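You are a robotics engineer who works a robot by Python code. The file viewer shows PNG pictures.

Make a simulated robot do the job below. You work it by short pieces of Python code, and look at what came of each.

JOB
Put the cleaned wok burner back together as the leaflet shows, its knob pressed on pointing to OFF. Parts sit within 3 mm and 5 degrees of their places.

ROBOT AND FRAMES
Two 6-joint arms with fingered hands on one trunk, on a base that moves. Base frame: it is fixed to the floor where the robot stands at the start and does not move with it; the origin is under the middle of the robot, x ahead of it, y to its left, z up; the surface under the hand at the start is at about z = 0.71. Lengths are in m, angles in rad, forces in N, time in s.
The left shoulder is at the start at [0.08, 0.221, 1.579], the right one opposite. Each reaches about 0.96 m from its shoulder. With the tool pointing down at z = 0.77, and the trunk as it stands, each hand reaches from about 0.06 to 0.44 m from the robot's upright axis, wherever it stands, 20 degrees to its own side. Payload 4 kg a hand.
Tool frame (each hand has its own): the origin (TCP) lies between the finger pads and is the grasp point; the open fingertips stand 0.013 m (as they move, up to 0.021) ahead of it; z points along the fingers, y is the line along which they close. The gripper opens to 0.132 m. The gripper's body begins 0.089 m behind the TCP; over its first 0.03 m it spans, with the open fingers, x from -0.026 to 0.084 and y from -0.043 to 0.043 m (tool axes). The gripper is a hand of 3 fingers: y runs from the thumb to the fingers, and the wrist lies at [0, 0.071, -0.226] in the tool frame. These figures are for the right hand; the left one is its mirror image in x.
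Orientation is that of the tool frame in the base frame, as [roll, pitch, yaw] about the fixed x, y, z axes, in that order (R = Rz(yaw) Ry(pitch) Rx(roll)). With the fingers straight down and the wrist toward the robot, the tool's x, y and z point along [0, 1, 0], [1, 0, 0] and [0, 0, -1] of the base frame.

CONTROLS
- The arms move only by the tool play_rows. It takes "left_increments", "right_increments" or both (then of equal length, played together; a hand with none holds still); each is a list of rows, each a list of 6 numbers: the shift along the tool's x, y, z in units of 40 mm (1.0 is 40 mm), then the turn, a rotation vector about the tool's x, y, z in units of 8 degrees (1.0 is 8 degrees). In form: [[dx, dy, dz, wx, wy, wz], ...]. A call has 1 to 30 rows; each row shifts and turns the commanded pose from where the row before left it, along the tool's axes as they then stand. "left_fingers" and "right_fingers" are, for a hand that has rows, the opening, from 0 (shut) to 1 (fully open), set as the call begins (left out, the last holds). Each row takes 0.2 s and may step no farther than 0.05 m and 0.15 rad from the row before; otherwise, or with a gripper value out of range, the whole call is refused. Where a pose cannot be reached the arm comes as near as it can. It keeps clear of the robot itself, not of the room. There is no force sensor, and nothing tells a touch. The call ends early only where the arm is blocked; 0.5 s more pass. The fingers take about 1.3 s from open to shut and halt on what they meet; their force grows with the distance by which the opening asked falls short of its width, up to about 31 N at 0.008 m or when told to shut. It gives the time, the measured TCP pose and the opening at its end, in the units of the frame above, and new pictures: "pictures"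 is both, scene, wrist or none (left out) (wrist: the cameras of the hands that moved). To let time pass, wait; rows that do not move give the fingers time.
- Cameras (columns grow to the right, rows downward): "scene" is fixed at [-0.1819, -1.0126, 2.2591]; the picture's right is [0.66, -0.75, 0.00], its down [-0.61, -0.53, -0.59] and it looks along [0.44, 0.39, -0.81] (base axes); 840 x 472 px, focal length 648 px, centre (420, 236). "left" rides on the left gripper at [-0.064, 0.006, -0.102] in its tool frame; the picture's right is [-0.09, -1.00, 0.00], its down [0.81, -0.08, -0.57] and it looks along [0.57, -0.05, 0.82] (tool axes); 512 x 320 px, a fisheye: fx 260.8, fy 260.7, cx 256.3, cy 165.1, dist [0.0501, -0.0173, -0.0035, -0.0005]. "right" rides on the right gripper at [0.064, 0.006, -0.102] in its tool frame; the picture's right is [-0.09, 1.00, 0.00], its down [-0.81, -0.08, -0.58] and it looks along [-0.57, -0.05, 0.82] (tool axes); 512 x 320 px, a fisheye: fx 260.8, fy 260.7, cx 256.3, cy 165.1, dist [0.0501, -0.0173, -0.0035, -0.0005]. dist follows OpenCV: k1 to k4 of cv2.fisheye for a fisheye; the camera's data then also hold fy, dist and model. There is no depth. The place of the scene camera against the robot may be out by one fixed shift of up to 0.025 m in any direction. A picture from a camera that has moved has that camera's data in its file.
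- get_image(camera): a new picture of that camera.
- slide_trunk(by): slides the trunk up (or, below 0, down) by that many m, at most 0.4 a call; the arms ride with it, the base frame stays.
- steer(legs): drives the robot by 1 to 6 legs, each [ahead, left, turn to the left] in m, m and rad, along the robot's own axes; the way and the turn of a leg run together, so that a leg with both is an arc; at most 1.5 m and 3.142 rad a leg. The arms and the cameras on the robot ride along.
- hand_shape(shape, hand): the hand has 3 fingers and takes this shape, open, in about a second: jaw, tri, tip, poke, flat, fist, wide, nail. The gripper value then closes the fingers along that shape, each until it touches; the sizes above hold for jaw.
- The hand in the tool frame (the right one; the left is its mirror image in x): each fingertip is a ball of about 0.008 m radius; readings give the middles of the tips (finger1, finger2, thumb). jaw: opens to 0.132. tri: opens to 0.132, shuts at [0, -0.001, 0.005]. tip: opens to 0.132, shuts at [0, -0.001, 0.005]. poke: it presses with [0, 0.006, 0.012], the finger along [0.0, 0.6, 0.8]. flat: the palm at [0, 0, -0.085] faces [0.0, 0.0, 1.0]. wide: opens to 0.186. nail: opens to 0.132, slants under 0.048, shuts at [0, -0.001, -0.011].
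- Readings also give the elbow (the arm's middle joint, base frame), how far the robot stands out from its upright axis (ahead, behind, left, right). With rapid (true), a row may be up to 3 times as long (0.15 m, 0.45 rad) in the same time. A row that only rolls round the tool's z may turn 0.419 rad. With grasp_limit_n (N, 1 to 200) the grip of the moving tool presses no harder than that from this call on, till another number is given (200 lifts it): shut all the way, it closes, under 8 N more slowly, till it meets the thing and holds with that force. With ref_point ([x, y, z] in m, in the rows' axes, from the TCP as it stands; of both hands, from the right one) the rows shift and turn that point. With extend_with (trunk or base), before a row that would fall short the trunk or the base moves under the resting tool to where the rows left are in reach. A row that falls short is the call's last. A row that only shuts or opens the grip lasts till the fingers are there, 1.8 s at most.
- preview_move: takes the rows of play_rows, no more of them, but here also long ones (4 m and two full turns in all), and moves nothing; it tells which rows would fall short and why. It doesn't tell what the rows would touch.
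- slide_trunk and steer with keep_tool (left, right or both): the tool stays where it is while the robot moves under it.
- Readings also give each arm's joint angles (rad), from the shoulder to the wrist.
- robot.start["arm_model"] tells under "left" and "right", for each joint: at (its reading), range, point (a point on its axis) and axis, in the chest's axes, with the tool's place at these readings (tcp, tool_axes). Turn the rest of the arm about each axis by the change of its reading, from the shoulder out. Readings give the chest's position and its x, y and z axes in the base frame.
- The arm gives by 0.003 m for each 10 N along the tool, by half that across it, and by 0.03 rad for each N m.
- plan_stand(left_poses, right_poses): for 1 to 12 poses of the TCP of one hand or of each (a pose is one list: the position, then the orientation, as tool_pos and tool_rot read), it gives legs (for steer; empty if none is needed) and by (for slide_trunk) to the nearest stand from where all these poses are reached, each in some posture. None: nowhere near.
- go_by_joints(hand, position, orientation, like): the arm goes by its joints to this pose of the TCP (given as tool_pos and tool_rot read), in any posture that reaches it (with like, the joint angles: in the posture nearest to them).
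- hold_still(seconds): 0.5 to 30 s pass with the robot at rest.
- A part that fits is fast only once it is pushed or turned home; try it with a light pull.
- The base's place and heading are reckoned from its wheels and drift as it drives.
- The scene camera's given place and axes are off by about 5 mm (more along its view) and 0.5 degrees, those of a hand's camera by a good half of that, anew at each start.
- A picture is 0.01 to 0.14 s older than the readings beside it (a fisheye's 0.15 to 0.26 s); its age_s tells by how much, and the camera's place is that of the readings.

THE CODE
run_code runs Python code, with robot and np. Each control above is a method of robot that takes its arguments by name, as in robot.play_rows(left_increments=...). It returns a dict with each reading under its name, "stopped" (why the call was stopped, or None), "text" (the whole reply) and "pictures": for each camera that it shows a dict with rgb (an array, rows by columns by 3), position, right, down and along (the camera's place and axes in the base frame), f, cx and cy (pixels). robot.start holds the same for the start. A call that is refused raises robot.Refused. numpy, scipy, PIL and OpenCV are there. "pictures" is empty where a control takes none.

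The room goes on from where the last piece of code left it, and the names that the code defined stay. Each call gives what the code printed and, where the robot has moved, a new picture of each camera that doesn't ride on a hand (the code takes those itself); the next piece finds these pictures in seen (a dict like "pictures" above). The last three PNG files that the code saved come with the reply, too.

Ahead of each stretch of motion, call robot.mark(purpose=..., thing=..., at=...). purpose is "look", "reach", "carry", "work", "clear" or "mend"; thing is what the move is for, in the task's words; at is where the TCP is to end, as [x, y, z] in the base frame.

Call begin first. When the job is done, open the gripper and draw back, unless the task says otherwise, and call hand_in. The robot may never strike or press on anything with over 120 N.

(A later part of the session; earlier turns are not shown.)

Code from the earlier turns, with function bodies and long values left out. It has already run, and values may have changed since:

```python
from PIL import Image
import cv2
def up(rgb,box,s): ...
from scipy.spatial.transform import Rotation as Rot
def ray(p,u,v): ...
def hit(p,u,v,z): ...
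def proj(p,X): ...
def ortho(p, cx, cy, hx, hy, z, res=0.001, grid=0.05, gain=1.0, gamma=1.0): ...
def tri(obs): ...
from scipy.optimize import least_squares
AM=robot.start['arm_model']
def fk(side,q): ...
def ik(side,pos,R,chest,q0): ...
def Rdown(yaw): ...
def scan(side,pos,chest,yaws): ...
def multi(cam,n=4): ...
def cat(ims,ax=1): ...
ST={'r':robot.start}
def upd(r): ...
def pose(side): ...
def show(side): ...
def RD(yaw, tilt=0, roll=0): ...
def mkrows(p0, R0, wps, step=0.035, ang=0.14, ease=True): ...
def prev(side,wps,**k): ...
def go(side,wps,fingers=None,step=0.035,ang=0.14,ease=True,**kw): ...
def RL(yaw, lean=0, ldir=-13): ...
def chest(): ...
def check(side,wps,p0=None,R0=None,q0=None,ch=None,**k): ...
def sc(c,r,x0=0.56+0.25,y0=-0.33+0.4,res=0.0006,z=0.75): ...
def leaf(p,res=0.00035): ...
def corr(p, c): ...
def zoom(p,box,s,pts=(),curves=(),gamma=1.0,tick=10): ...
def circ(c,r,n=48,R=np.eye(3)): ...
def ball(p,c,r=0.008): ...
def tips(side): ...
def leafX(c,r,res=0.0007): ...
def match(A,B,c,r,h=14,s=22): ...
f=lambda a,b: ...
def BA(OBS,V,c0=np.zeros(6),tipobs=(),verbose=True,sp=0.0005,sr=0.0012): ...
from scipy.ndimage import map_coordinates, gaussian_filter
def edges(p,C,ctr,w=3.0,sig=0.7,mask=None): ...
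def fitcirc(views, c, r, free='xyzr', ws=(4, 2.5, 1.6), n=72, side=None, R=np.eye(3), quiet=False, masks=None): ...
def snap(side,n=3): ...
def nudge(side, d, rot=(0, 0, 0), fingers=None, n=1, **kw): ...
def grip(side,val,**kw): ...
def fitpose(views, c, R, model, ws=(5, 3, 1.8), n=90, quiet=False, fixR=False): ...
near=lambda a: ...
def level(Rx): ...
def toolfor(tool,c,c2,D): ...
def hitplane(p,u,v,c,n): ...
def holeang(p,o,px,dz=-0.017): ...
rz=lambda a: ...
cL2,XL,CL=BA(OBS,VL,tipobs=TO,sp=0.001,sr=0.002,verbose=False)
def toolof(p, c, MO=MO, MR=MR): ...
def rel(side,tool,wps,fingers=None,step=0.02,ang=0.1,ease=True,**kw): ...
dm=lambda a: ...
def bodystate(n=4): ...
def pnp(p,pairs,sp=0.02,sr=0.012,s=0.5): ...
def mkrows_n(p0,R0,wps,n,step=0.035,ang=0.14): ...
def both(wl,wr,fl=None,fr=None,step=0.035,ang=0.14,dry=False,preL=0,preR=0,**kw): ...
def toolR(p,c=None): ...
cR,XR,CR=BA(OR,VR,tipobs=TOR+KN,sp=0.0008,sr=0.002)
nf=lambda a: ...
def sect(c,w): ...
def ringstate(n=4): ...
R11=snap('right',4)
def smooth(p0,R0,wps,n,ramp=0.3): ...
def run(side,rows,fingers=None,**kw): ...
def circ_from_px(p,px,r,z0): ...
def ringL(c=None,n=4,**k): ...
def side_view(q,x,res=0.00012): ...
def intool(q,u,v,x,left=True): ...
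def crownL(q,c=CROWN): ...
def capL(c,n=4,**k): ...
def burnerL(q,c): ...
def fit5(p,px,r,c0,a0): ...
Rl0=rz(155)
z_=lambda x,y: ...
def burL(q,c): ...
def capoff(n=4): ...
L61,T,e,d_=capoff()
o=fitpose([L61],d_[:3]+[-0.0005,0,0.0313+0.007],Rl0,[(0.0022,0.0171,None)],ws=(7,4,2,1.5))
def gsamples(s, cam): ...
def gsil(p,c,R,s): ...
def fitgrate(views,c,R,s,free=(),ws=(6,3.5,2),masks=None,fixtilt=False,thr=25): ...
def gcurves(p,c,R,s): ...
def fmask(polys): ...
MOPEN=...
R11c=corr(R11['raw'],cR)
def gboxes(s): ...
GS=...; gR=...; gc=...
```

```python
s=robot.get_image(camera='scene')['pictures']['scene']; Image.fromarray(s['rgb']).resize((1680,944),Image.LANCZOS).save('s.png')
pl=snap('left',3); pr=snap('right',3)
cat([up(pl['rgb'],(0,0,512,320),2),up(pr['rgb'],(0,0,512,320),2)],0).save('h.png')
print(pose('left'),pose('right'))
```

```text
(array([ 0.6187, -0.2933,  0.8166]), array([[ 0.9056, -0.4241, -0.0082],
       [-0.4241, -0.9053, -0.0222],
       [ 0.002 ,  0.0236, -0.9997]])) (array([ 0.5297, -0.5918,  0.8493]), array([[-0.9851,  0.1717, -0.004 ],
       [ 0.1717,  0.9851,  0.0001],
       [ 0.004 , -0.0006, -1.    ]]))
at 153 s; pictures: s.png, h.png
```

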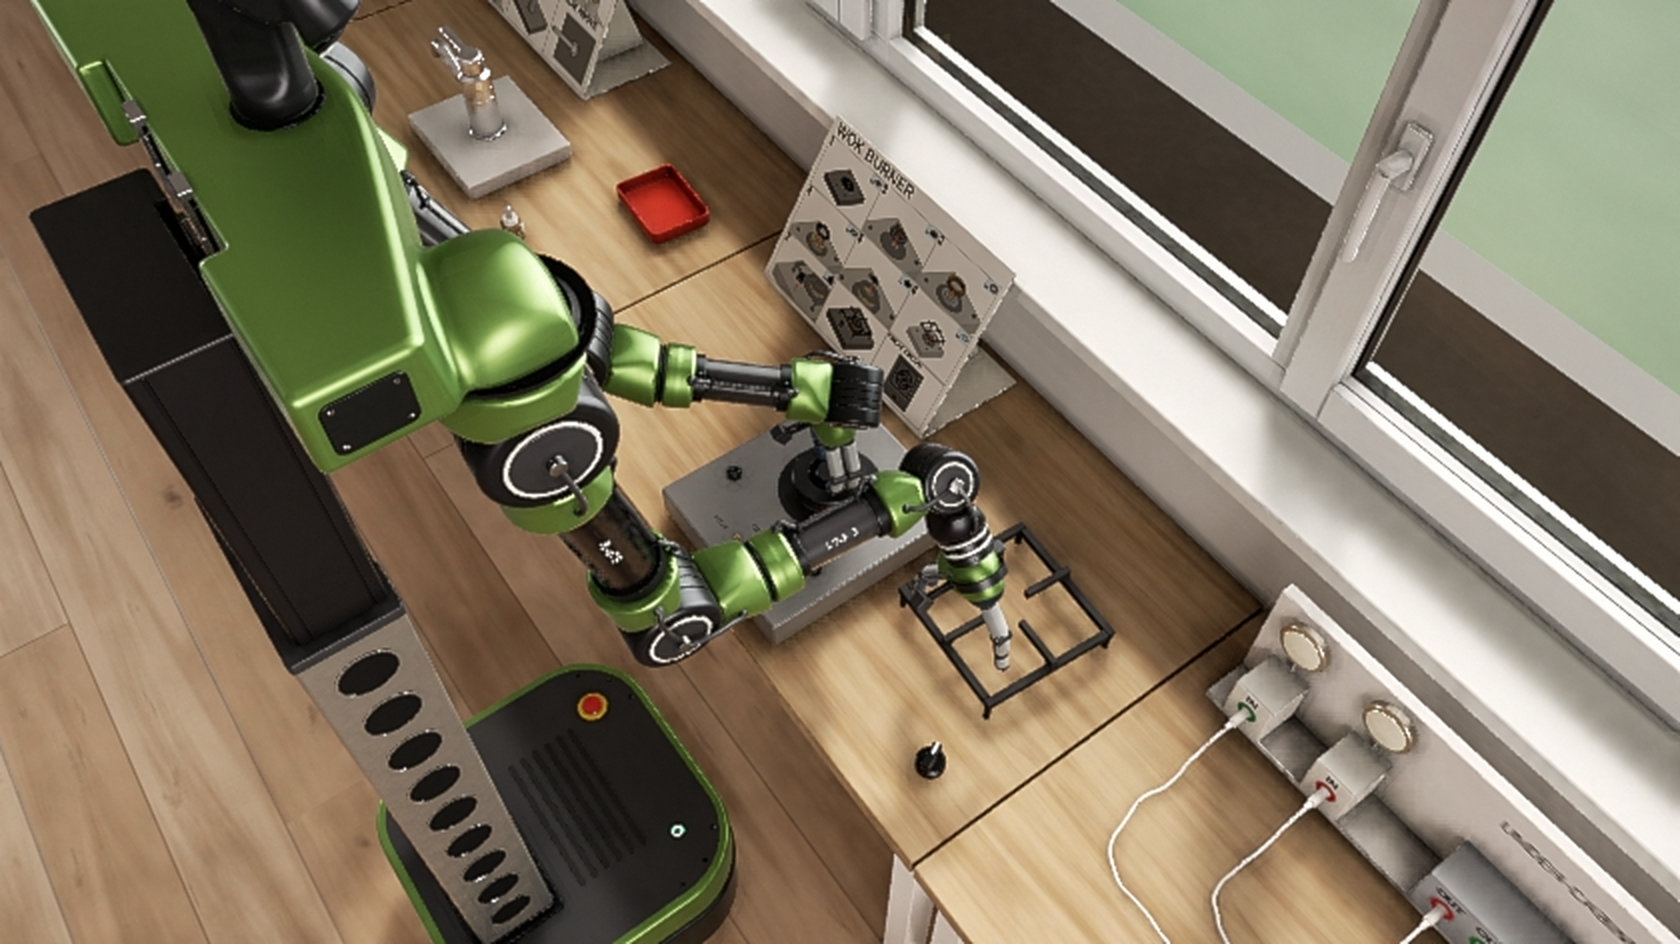

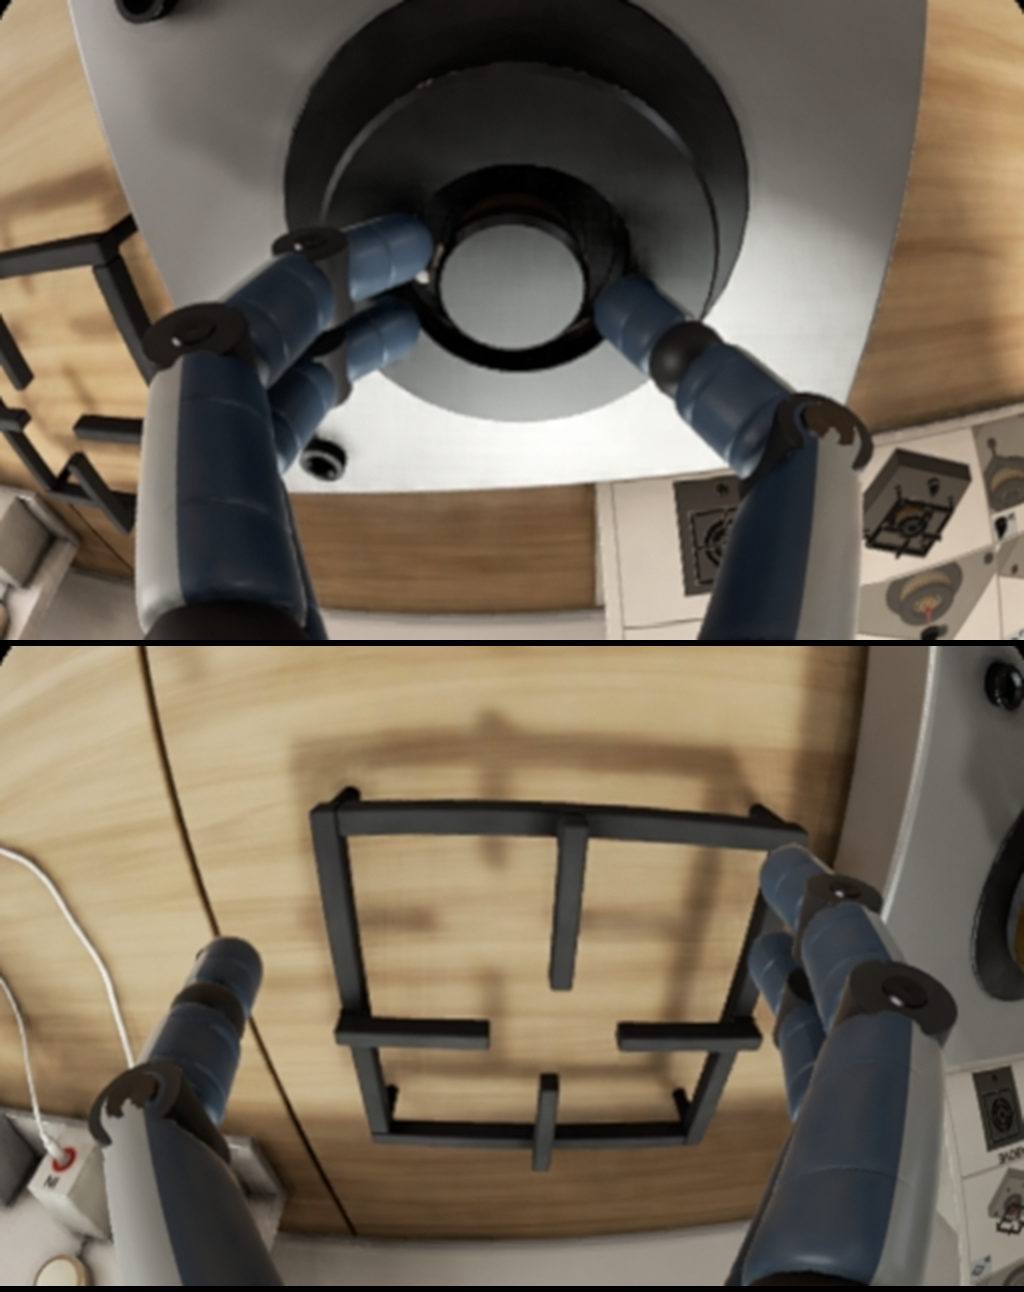

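```python
print(chest(), ST['r']['right_joint angles'], ST['r']['left_joint angles'])
print(np.array(AM['right']['range']).round(2).tolist())
gy=np.degrees(np.arctan2(gR[1,0],gR[0,0])); print('grate yaw',gy)
SK={'RL':np.array([0.7341,-0.2188]),'FL':np.array([0.5425,-0.175]),'RR':np.array([0.691,-0.411]),'FR':np.array([0.4996,-0.368])}
hc=np.mean(list(SK.values()),0); print(hc)
for roll in (9,):
  Rp=RD(gy+180,0,roll); Rs=RD(167.3,0,roll)
  print('y axis',Rp[:,1],'z',Rp[:,2])
  pp=gc+gR@np.array([0,0.068,0.0]); pp[2]=0.759
  ps=np.r_[hc,0]+rz(-12.7)@np.array([0,0.068,0]); ps[2]=0.817
  for dz in (0,-0.02,-0.03,-0.04,-0.05):
    ch=(chest()[0]+[0,0,dz],chest()[1]); p0,R0=pose('right'); p0=p0+[0,0,dz]
    print('dz',dz)
    q=check('right',[(pp+[0,0,0.04],Rp),(pp,Rp)],p0,R0,None,ch)
    q=check('right',[(pp+[0,0,0.095],Rp),(ps+[0,0,0.037],Rs),(ps,Rs)],pp,Rp,q,ch)
    kp=np.array([0.406,-0.652,0.73]); ks=np.array([0.462,-0.258,0.79])
    q=check('right',[(ps+[0,0,0.04],Rs),(kp+[0,0,0.1],RD(197)),(kp,RD(197))],ps,Rs,q,ch)
    q=check('right',[(kp+[0,0,0.09],RD(197)),(ks+[0,0,0.03],RD(167.3)),(ks,RD(167.3))],kp,RD(197),q,ch)
```

```text
(array([ 0.1123, -0.1543,  1.4583]), -0.218) [0.108, 0.108, 0.0, 1.534, -0.691, -1.531, -1.733] [-0.628, 0.463, 0.0, 0.934, -0.616, -1.677, -1.138]
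[[-1.87, 1.87], [-1.15, 2.16], [0.0, 0.0], [0.03, 2.57], [-2.86, 2.86], [-2.01, 2.01], [-3.0, 3.0]]
grate yaw -17.04184611459724
[ 0.6168 -0.2932]
y axis [ 0.2895  0.9443 -0.1564] z [-0.0458 -0.1496 -0.9877]
dz 0
7 0.48 0.47 0.47 0.48 0.51 X X | q [-0.12  0.56  0.    0.67 -0.83 -1.49 -1.19]
14 X 0.49 0.40 0.34 0.29 0.25 0.21 0.18 0.15 0.12 0.11 0.11 0.19 0.27 | q [-0.69  0.78  0.    0.31 -0.62 -1.69 -0.76]
19 0.19 0.09 0.08 0.10 0.13 0.18 0.24 0.31 0.39 0.48 0.57 0.67 0.76 0.78 0.67 0.58 0.64 0.70 0.74 | q [ 0.46 -0.11  0.    1.41 -0.54 -0.77 -2.26]
16 0.70 0.64 0.58 0.72 0.77 0.76 0.66 0.56 0.45 0.35 0.25 0.16 0.09 0.02 0.02 0.07 | q [-0.74  0.04  0.    1.43 -0.53 -1.94 -0.9 ]
dz -0.02
7 0.47 0.45 0.44 0.44 0.46 0.50 X | q [-0.13  0.62  0.    0.53 -0.84 -1.45 -1.13]
14 0.51 0.43 0.35 0.29 0.24 0.20 0.16 0.13 0.10 0.07 0.05 0.05 0.11 0.18 | q [-0.69  0.67  0.    0.59 -0.64 -1.83 -0.86]
19 0.11 0.03 0.03 0.05 0.09 0.14 0.20 0.27 0.35 0.43 0.53 0.62 0.72 0.72 0.64 0.56 0.61 0.66 0.70 | q [ 0.46 -0.13  0.    1.49 -0.51 -0.83 -2.3 ]
16 0.66 0.61 0.56 0.69 0.71 0.69 0.62 0.51 0.41 0.30 0.20 0.12 0.04 -0.03 -0.03 0.01 | q [-0.74  0.03  0.    1.5  -0.54 -1.99 -0.93]
dz -0.03
7 0.47 0.45 0.43 0.42 0.43 0.51 0.43 | q [-0.13  0.65  0.    0.47 -0.84 -1.43 -1.1 ]
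14 0.51 0.40 0.32 0.27 0.22 0.18 0.14 0.10 0.07 0.05 0.03 0.02 0.08 0.14 | q [-0.69  0.65  0.    0.66 -0.65 -1.87 -0.9 ]
19 0.07 0.00 0.01 0.03 0.07 0.12 0.18 0.25 0.33 0.41 0.51 0.60 0.69 0.69 0.62 0.54 0.59 0.65 0.68 | q [ 0.46 -0.14  0.    1.53 -0.5  -0.85 -2.32]
16 0.65 0.59 0.54 0.67 0.68 0.66 0.60 0.49 0.38 0.28 0.18 0.09 0.02 -0.05 -0.05 -0.01 | q [-0.74  0.03  0.    1.54 -0.55 -2.02 -0.95]
dz -0.04
7 0.47 0.44 0.42 0.40 0.40 0.48 0.53 | q [-0.13  0.61  0.    0.58 -0.83 -1.47 -1.15]
14 0.47 0.38 0.30 0.25 0.20 0.16 0.12 0.08 0.05 0.02 0.00 -0.01 0.05 0.10 | q [-0.69  0.63  0.    0.73 -0.66 -1.91 -0.93]
19 0.04 -0.02 -0.02 0.01 0.05 0.10 0.16 0.23 0.31 0.39 0.48 0.58 0.66 0.66 0.61 0.53 0.58 0.63 0.66 | q [ 0.46 -0.15  0.    1.57 -0.48 -0.88 -2.34]
16 0.63 0.58 0.53 0.66 0.65 0.63 0.57 0.47 0.36 0.26 0.16 0.07 -0.01 -0.07 -0.08 -0.04 | q [-0.74  0.03  0.    1.57 -0.56 -2.04 -0.97]
dz -0.05
7 0.47 0.43 0.41 0.39 0.38 0.45 0.50 | q [-0.13  0.58  0.    0.67 -0.83 -1.51 -1.19]
14 0.44 0.35 0.28 0.23 0.18 0.14 0.10 0.06 0.03 0.00 -0.02 -0.03 0.02 0.07 | q [-0.69  0.61  0.    0.79 -0.67 -1.94 -0.95]
19 0.01 -0.05 -0.04 -0.01 0.03 0.08 0.14 0.21 0.28 0.37 0.46 0.55 0.64 0.63 0.59 0.52 0.56 0.61 0.64 | q [ 0.46 -0.15  0.    1.6  -0.47 -0.9  -2.36]
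16 0.61 0.56 0.52 0.64 0.62 0.61 0.55 0.45 0.34 0.23 0.14 0.05 -0.03 -0.10 -0.10 -0.06 | q [-0.74  0.02  0.    1.6  -0.56 -2.07 -0.99]
at 153 s; pictures: none, as the robot has not moved
```

```python
p0,R0=pose('left')
for yaw,tilt,P in ((-75,15,(0.62,-0.01,0.84)),(-90,20,(0.64,-0.02,0.84)),(-100,20,(0.66,-0.02,0.84)),(-85,20,(0.62,-0.02,0.84))):
    print(yaw,tilt); check('left',[(p0+[0,0,0.04],R0),(np.array([0.63,-0.16,0.865]),RD((yaw-25)/2,tilt/2)),(np.array(P),RD(yaw,tilt))])
```

```text
-75 15
11 0.29 0.24 0.30 0.39 0.50 0.62 0.76 0.78 0.71 0.44 0.29 | q [ 0.16 -0.21  0.    1.81 -0.02 -0.87 -2.72]
-90 20
11 0.29 0.24 0.33 0.44 0.57 0.71 0.82 0.70 0.37 0.01 -0.17 | q [ 0.25 -0.12  0.    1.72  0.37 -0.91 -3.17]
-100 20
12 0.28 0.24 0.33 0.44 0.56 0.70 0.84 0.71 0.41 0.07 -0.25 -0.39 | q [ 0.28 -0.03  0.    1.62  0.5  -0.99 -3.4 ]
-85 20
11 0.29 0.24 0.32 0.42 0.55 0.69 0.81 0.77 0.49 0.14 -0.04 | q [ 0.23 -0.19  0.    1.78  0.28 -0.87 -3.04]
at 153 s; pictures: none, as the robot has not moved
```

```python
PL=np.array([0.60,-0.01,0.84]); RL_=RD(-77,18)
robot.mark(purpose='clear',thing='small cap',at=[float(x) for x in PL])
p0,R0=pose('left')
go('left',[(p0+[0,0,0.035],R0)],step=0.018)
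pl=snap('left',3); CL['capup']=pl
up(pl['rgb'],(0,0,512,320),2).save('h.png')
Rp=RD(gy+180,0,9)
pp=gc+gR@np.array([0,0.0692,0.0]); pp[2]=0.7587
print(pp)
check('left',[(np.array([0.62,-0.16,0.865]),RD(-50,9)),(PL,RL_)])
check('right',[(pp+[0,0,0.075],Rp)])
```

```text
left [ 0.6177 -0.2923  0.8469] [178.93  -0.06 -24.87] w 0.0449 q [-0.632, 0.433, 0.0, 1.079, -0.628, -1.775, -1.206] chest [0.1139, -0.1548, 1.4596] t 153.7
  err mm [-1.   1.  -4.7] deg [ 0.28 -0.07  0.23]
[ 0.6555 -0.5313  0.7587]
10 0.26 0.33 0.42 0.53 0.66 0.78 0.73 0.66 0.35 0.18 | q [ 0.2  -0.27  0.    1.85  0.1  -0.84 -2.83]
5 0.47 0.44 0.42 0.41 0.42 | q [-0.13  0.53  0.    0.83 -0.83 -1.59 -1.27]
at 154 s; pictures: scene, h.png
```

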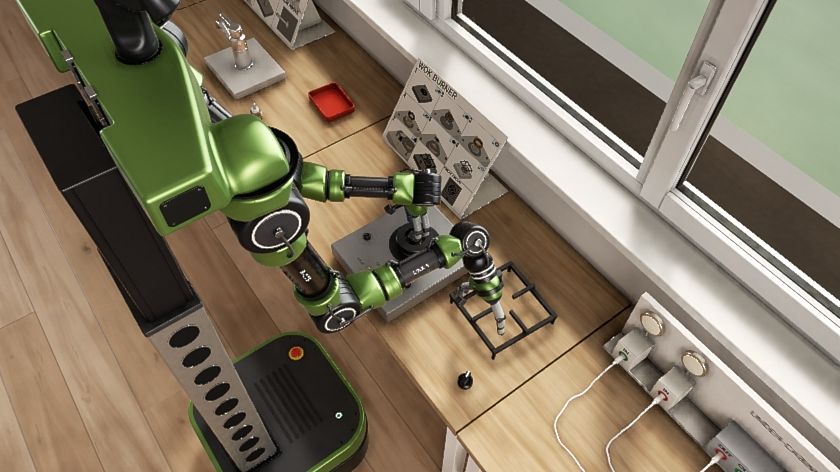

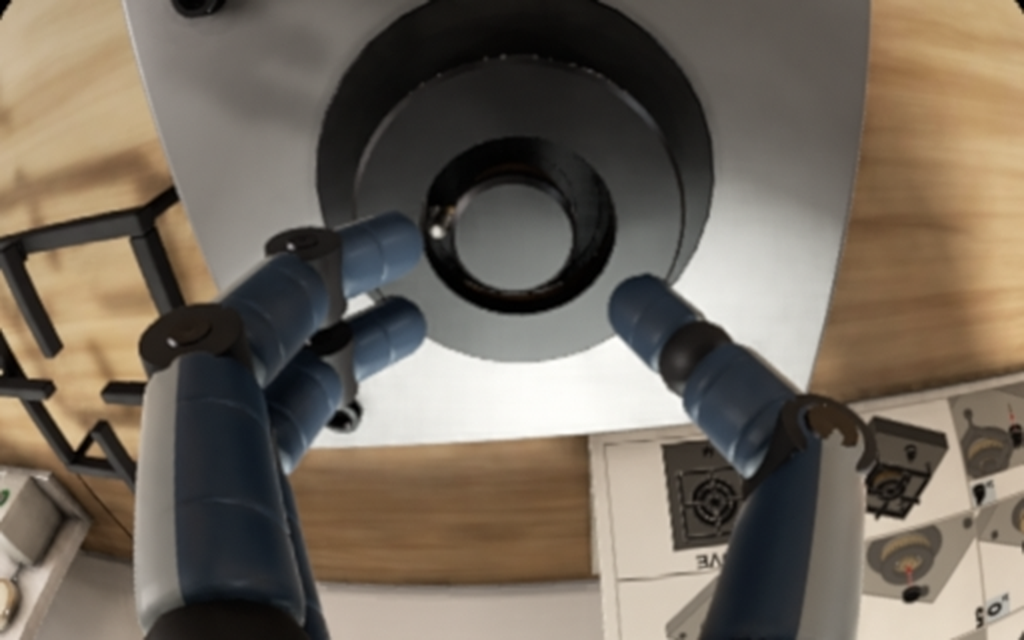

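```python
print([k for k in CL.keys()])
p=CL['capup']
a=fitcirc([p],[0.618,-0.293,0.770],0.0742,free='xyz',ws=(5,3,2))
b=fitcirc([p],[0.618,-0.293,0.803],0.0306,free='xyz',ws=(5,3,2))
c=fitcirc([p],[0.618,-0.293,0.803],0.019,free='xyz',ws=(5,3,2))
zoom(p,(150,0,370,200),5,curves=[circ(a[:3],a[3]),circ(b[:3],b[3]),circ(c[:3],c[3])],gamma=0.6).save('z.png')
zoom(p,(200,55,320,170),8,gamma=0.5).save('z2.png')
```

```text
['L1', 'L2', 'L3', 'L10', 'capup']
circle [ 0.6195 -0.2944  0.7709  0.0742] n [59] med 0.38
circle [ 0.6207 -0.2928  0.8013  0.0306] n [69] med 0.17
circle [ 0.6187 -0.294   0.8067  0.019 ] n [72] med 0.42
at 154 s; pictures: z.png, z2.png
```

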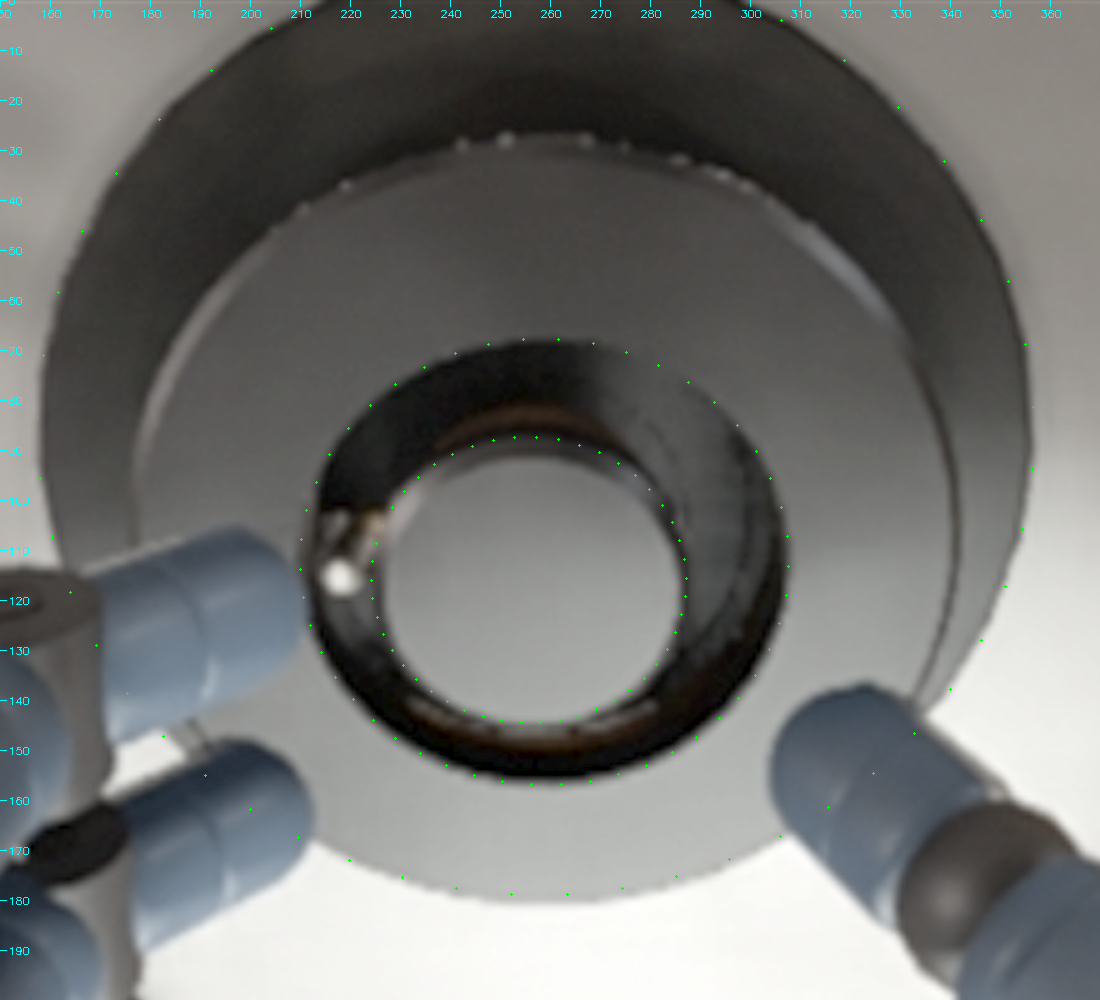

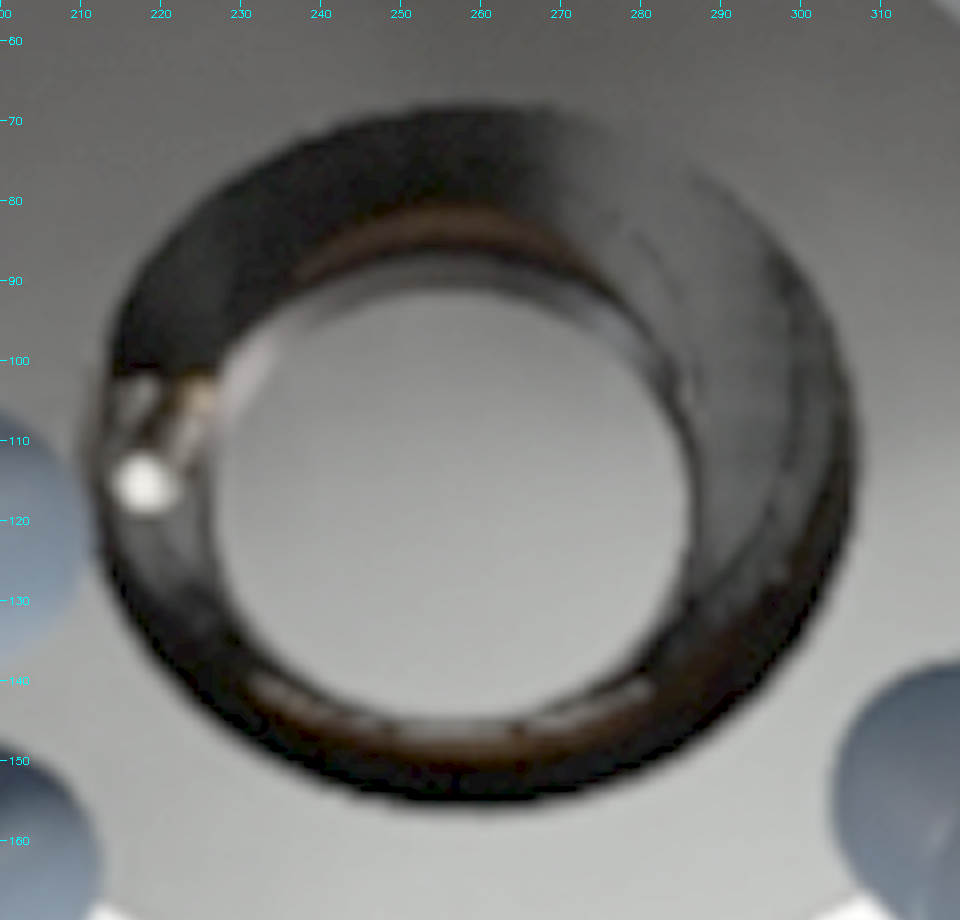

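```python
lat=np.array([np.sin(np.radians(25)),np.cos(np.radians(25)),0]); fw=np.array([np.cos(np.radians(25)),-np.sin(np.radians(25)),0])
near=lambda w: sect(155,w)
a=fitcirc([p],[0.619,-0.294,0.770],0.0742,free='xy',ws=(4,2.5,1.6),masks=[near(100)],n=144)
a2=fitcirc([p],[0.619,-0.294,0.770],0.0742,free='xyr',ws=(4,2.5,1.6),masks=[near(100)],n=144)
b=fitcirc([p],[0.620,-0.293,0.803],0.0300,free='xyr',ws=(3,2,1.5))
b2=fitcirc([p],[0.620,-0.293,0.803],0.0525,free='xyr',ws=(3,2,1.5),n=144,masks=[lambda a: near(85)(a)|sect(-25,45)(a)|sect(60,25)(a)])
c=fitcirc([p],[0.619,-0.294,0.8075],0.018,free='xyr',ws=(2,1.5))
for n,x in (('dish',a),('dish2',a2),('in',b),('out',b2),('cap',c)): print(n,((x[:3]-a[:3])@fw*1e3).round(1),((x[:3]-a[:3])@lat*1e3).round(1))
zoom(p,(150,0,370,200),5,curves=[circ(x[:3],x[3],96) for x in (a,b,b2,c)],gamma=0.6).save('z.png')
```

```text
circle [ 0.6193 -0.2942  0.77    0.0742] n [60] med 0.2
circle [ 0.6195 -0.2944  0.77    0.0744] n [60] med 0.2
circle [ 0.62   -0.2925  0.803   0.0303] n [69] med 0.12
circle [ 0.619  -0.2921  0.803   0.0521] n [111] med 0.12
circle [ 0.6199 -0.2941  0.8075  0.0178] n [71] med 0.1
dish 0.0 0.0
dish2 0.3 -0.0
in -0.1 1.9
out -1.1 1.8
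cap 0.5 0.4
at 154 s; pictures: z.png
```

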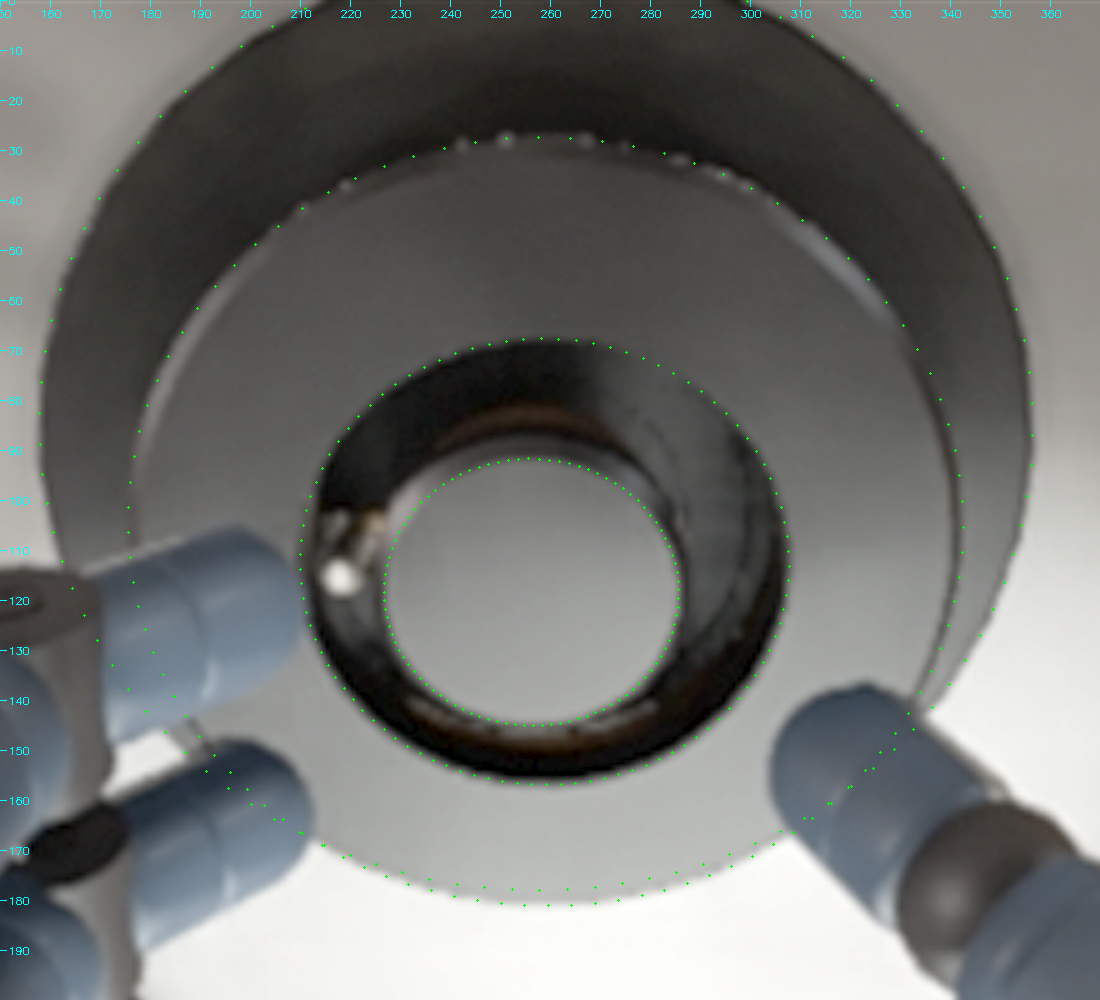

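```python
robot.mark(purpose='reach',thing='pan support',at=[float(x) for x in pp])
ok=both([(np.array([0.62,-0.16,0.865]),RD(-50,9)),(PL,RL_)],[(pp+[0,0,0.072],Rp)],fl=1.0,fr=0.72,preR=2)
if ok:
    upd(robot.slide_trunk(by=-0.03)); show('left'); show('right')
pl=snap('left',4); pr=snap('right',4); CL['park']=pl; CR['pre']=pr
cat([up(pl['rgb'],(0,0,512,320),2),up(pr['rgb'],(0,0,512,320),2)],0).save('h.png')
```

```text
10 every row is in reach
left fingertips at the last pose, as now bent (base frame): [[0.57, -0.008, 0.833], [0.575, -0.03, 0.841], [0.632, -0.005, 0.838]]
right fingertips at the last pose, as now bent (base frame): [[0.663, -0.462, 0.815], [0.686, -0.468, 0.815], [0.634, -0.597, 0.839]]
left [ 0.5999 -0.0107  0.8425] [179.97 -17.88 -76.83] w 0.1315 q [0.201, -0.278, 0.0, 1.871, 0.099, -0.843, -2.82] chest [0.1143, -0.1533, 1.46] t 156.8
  err mm [-0.1 -0.7  2.5]
right [ 0.6541 -0.5285  0.8312] [-170.86    0.06  163.18] w 0.0958 q [-0.14, 0.506, 0.0, 0.864, -0.833, -1.599, -1.274] chest [0.1143, -0.1533, 1.46] t 156.8
  err mm [-1.4  2.8  0.5]
left [ 0.5988 -0.0116  0.8127] [179.97 -17.88 -76.83] w 0.1315 q [0.199, -0.279, 0.0, 1.873, 0.099, -0.841, -2.82] chest [0.1136, -0.1535, 1.4284] t 158.1
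right [ 0.6545 -0.53    0.802 ] [-170.86    0.06  163.18] w 0.0958 q [-0.14, 0.504, 0.0, 0.867, -0.833, -1.599, -1.276] chest [0.1136, -0.1535, 1.4284] t 158.1
at 158 s; pictures: scene, h.png
```

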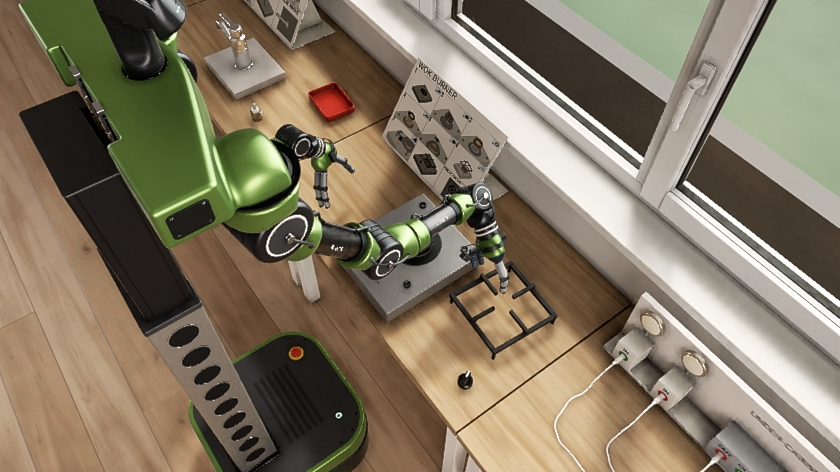

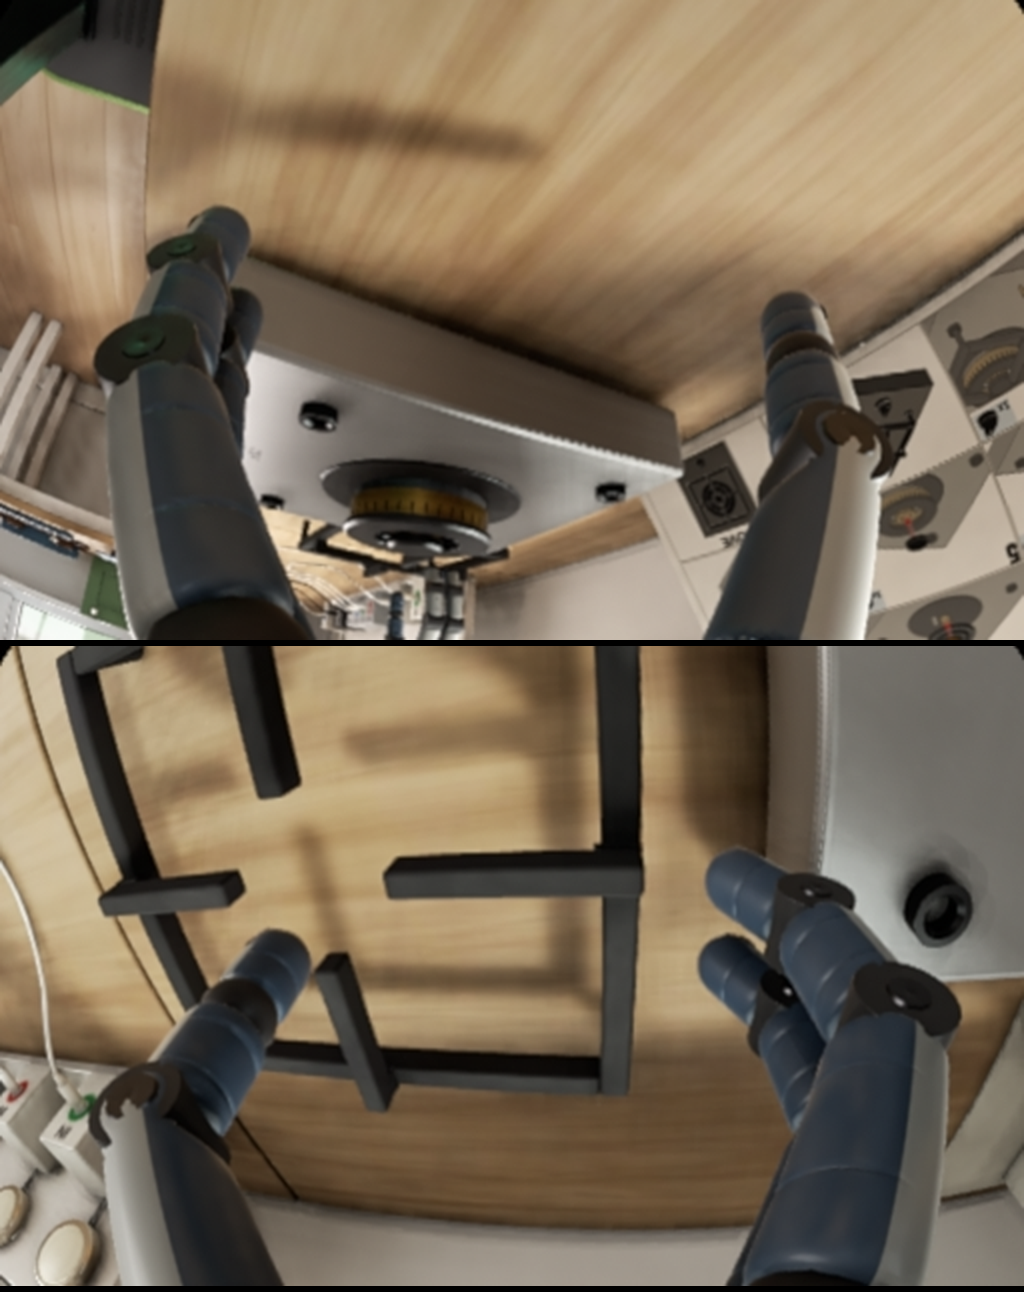

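```python
pl=CL['park']; pr=CR['pre']
cv=[circ([0.618,-0.293,0.770],0.0742,72),circ([0.618,-0.2915,0.803],0.0525,72),circ([0.618,-0.293,0.8075],0.019,36)]+[circ(np.r_[v,0.775],0.0095,16) for v in SK.values()]
cat([zoom(pl,(125,190,325,300),6,gamma=0.7).rotate(180),zoom(pl,(125,190,325,300),6,curves=cv,gamma=0.7).rotate(180)],0).save('z.png')
MR1=fmask([[(40,320),(40,215),(90,175),(120,135),(160,140),(160,170),(135,215),(115,255),(145,320)],[(345,95),(435,105),(490,160),(480,320),(365,320),(385,240),(345,170)]])
c1,R1,_=fitgrate([pr],gc,gR,GS,masks=[MR1])
c2,R2_,_=fitgrate([pr],gc,gR,GS,masks=[MR1],fixtilt=True)
c3,R3_,s3=fitgrate([pr],c2,R2_,GS,masks=[MR1],fixtilt=True,free=('ri','bw','bh','w','h','ro','bz'),ws=(2.5,2))
zoom(pr,(20,0,360,245),4,curves=gcurves(pr,c3,R3_,s3),gamma=0.55,tick=20).save('z2.png')
print(toolR(pr)[0],pose('right')[0])
for u,v in ((413,10),(412,100)): X=hit(pr,u,v,0.768); print('hob edge',X,gR.T@(X-c2))
```

```text
grate [ 0.6329 -0.5982  0.7526] rpy [ -0.04  -0.08 -16.74] n [124] med 0.16 {}
grate [ 0.6329 -0.5982  0.7527] rpy [ -0.     0.   -16.74] n [124] med 0.18 {}
grate [ 0.633  -0.598   0.7526] rpy [ -0.     0.   -16.78] n [148] med 0.12 {'ri': 0.031, 'bw': 0.0088, 'bh': 0.0121, 'w': 0.0118, 'h': 0.0115, 'ro': 0.1048, 'bz': 0.0055}
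[ 0.6551 -0.5294  0.8023] [ 0.6545 -0.53    0.802 ]
hob edge [ 0.6206 -0.4378  0.768 ] [-0.0588  0.1497  0.0153]
hob edge [ 0.6673 -0.4466  0.768 ] [-0.0116  0.155   0.0153]
at 158 s; pictures: z.png, z2.png
```

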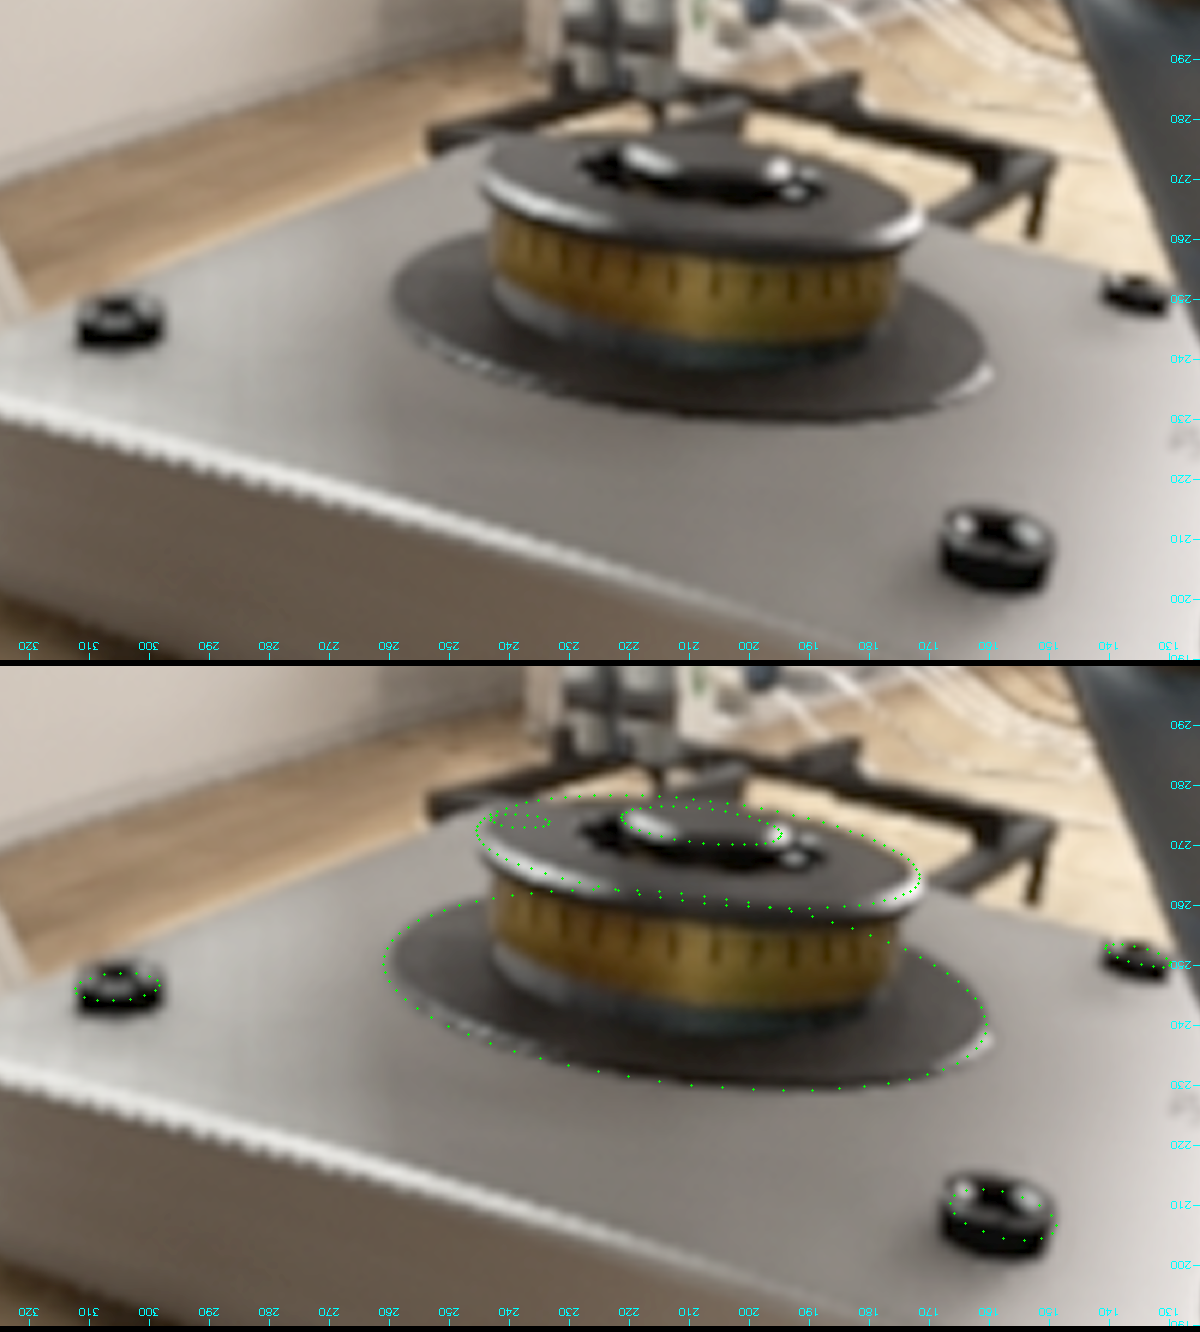

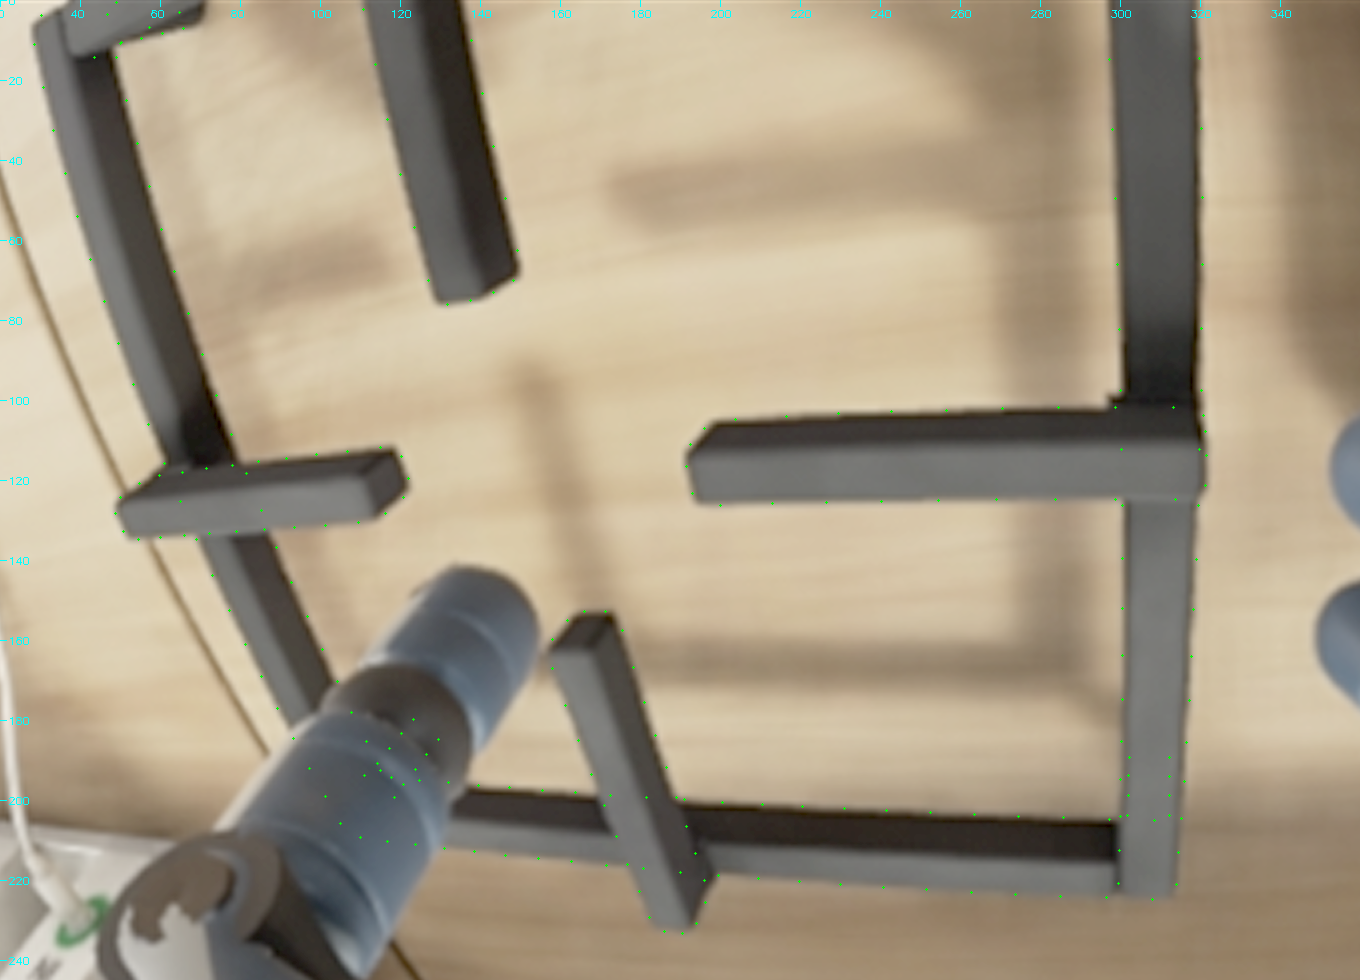

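```python
GS2=dict(s3)
gy=np.degrees(np.arctan2(R3_[1,0],R3_[0,0])); Rp=RD(gy+180,0,9)
pp=c3+R3_@np.array([0,0.069,0.0058])
rel('right',toolR(pr),[(pp,Rp)],step=0.015)
pr=snap('right',4); CR['down']=pr
c4,R4_,_=fitgrate([pr],c3,R3_,GS2,masks=[MR1],fixtilt=True)
tp,tR=toolR(pr); print('tcp in grate',R4_.T@(tp-c4),'rot',np.degrees(Rot.from_matrix(R4_.T@tR@RD(180,0,9).T).as_rotvec()).round(2))
print(pr['tips'])
T_=[tp+tR@np.array(t) for t in ([0.012,0.056,0.005],[-0.012,0.056,0.005],[0,-0.056,0.004])]
for t in T_: print((R4_.T@(t-c4)).round(4))
zoom(pr,(60,40,460,280),3.5,curves=gcurves(pr,c4,R4_,GS2)+[ball(pr,t) for t in T_],gamma=0.6,tick=20).save('z2.png')
```

```text
right [ 0.6512 -0.532   0.7578] [-171.14   -0.06  163.06] w 0.0958 q [-0.131, 0.593, 0.0, 0.578, -0.833, -1.461, -1.136] chest [0.114, -0.1535, 1.4284] t 159.5
  asked [ -2.1  -2.6 -43.9] read [ -3.3  -2.  -44.2]
grate [ 0.6339 -0.5987  0.7532] rpy [ -0.     0.   -16.77] n [126] med 0.18 {}
tcp in grate [-0.0001  0.0683  0.0051] rot [ 0.19  0.27 -0.24]
[array([ 0.6548, -0.4772,  0.745 ]), array([ 0.6787, -0.4833,  0.7437]), array([ 0.6343, -0.5867,  0.7611])]
[-0.0119  0.1229 -0.0084]
[ 0.0121  0.1228 -0.0085]
[-0.0003  0.0123  0.0097]
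at 160 s; pictures: scene, z2.png
```

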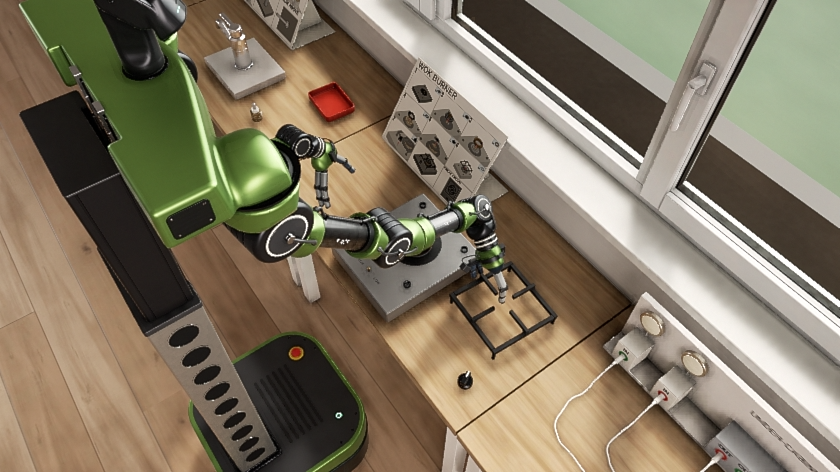

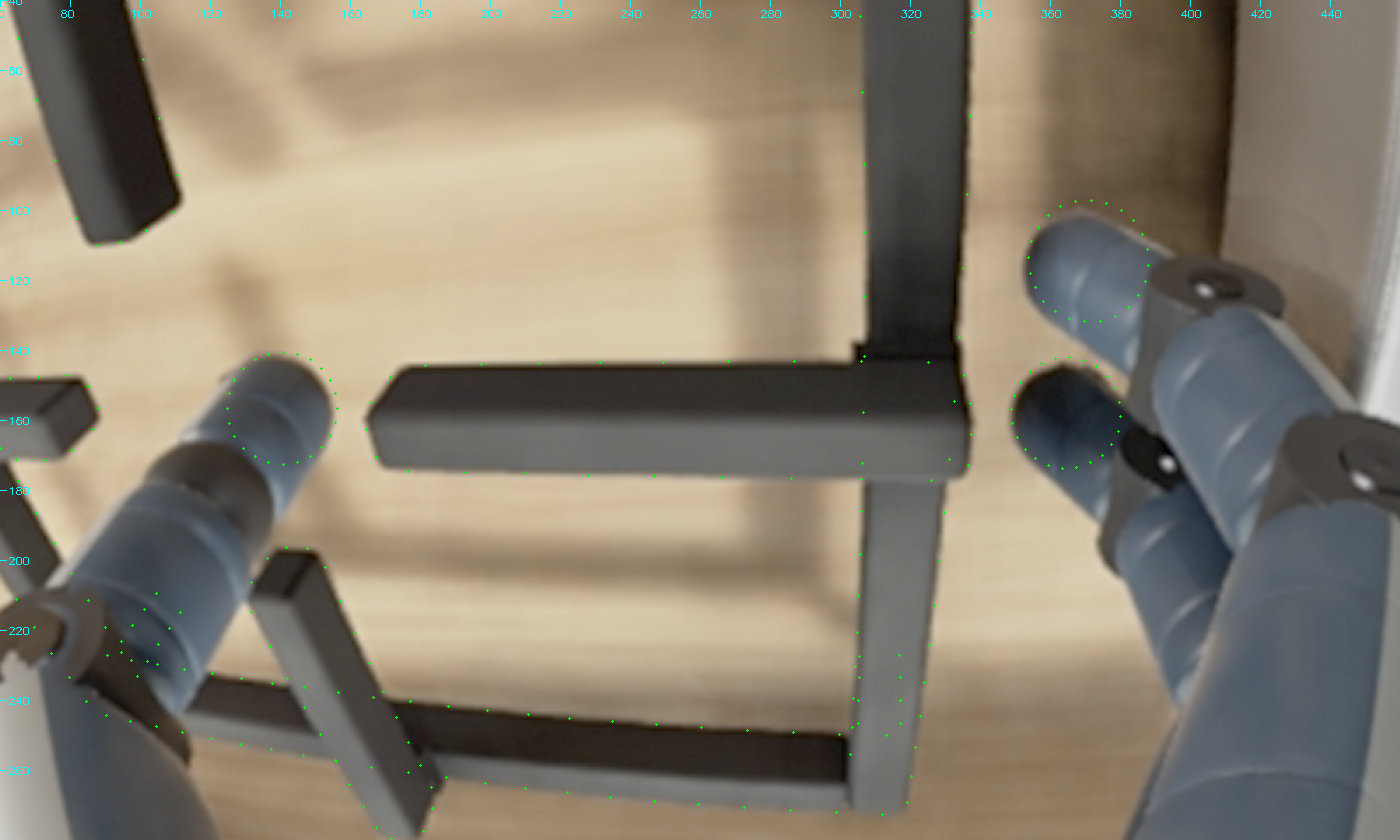

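```python
r=upd(robot.play_rows(right_increments=[[0.]*6]*5,right_fingers=0.47,grasp_limit_n=31)); show('right'); print(r['right_fingertips'])
pr=snap('right',4); CR['grip']=pr
MR2=fmask([[(40,320),(40,215),(100,175),(135,135),(180,135),(180,175),(145,215),(120,255),(145,320)],[(322,95),(435,105),(490,160),(480,320),(355,320),(375,240),(322,175)]])
c5,R5,_=fitgrate([pr],c4,R4_,GS2,masks=[MR2])
tp,tR=toolR(pr); print('tcp in grate',R5.T@(tp-c5),'rot',np.degrees(Rot.from_matrix(R5.T@tR@RD(180,0,9).T).as_rotvec()).round(2))
T_=[tp+tR@np.array(t) for t in r['right_fingertips']]
for t in T_: print((R5.T@(t-c5)).round(4))
zoom(pr,(60,40,460,280),3.5,curves=gcurves(pr,c5,R5,GS2)+[ball(pr,t) for t in T_],gamma=0.6,tick=20).save('z2.png')
```

```text
right [ 0.6512 -0.5322  0.7574] [-171.6    -0.23  163.06] w 0.0682 q [-0.127, 0.592, 0.0, 0.583, -0.827, -1.457, -1.141] chest [0.1139, -0.1538, 1.4284] t 161.3
[[0.0115, 0.0434, 0.0053], [-0.0116, 0.043, 0.005], [0.0007, -0.0417, 0.0033]]
grate [ 0.6337 -0.5976  0.7539] rpy [ -0.05   0.03 -16.82] n [109] med 0.2 {}
tcp in grate [0.     0.0683 0.0048] rot [ 0.57  0.19 -0.21]
[-0.0114  0.1105 -0.0068]
[ 0.0117  0.11   -0.0065]
[-0.0008  0.0266  0.0076]
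at 161 s; pictures: scene, z2.png
```

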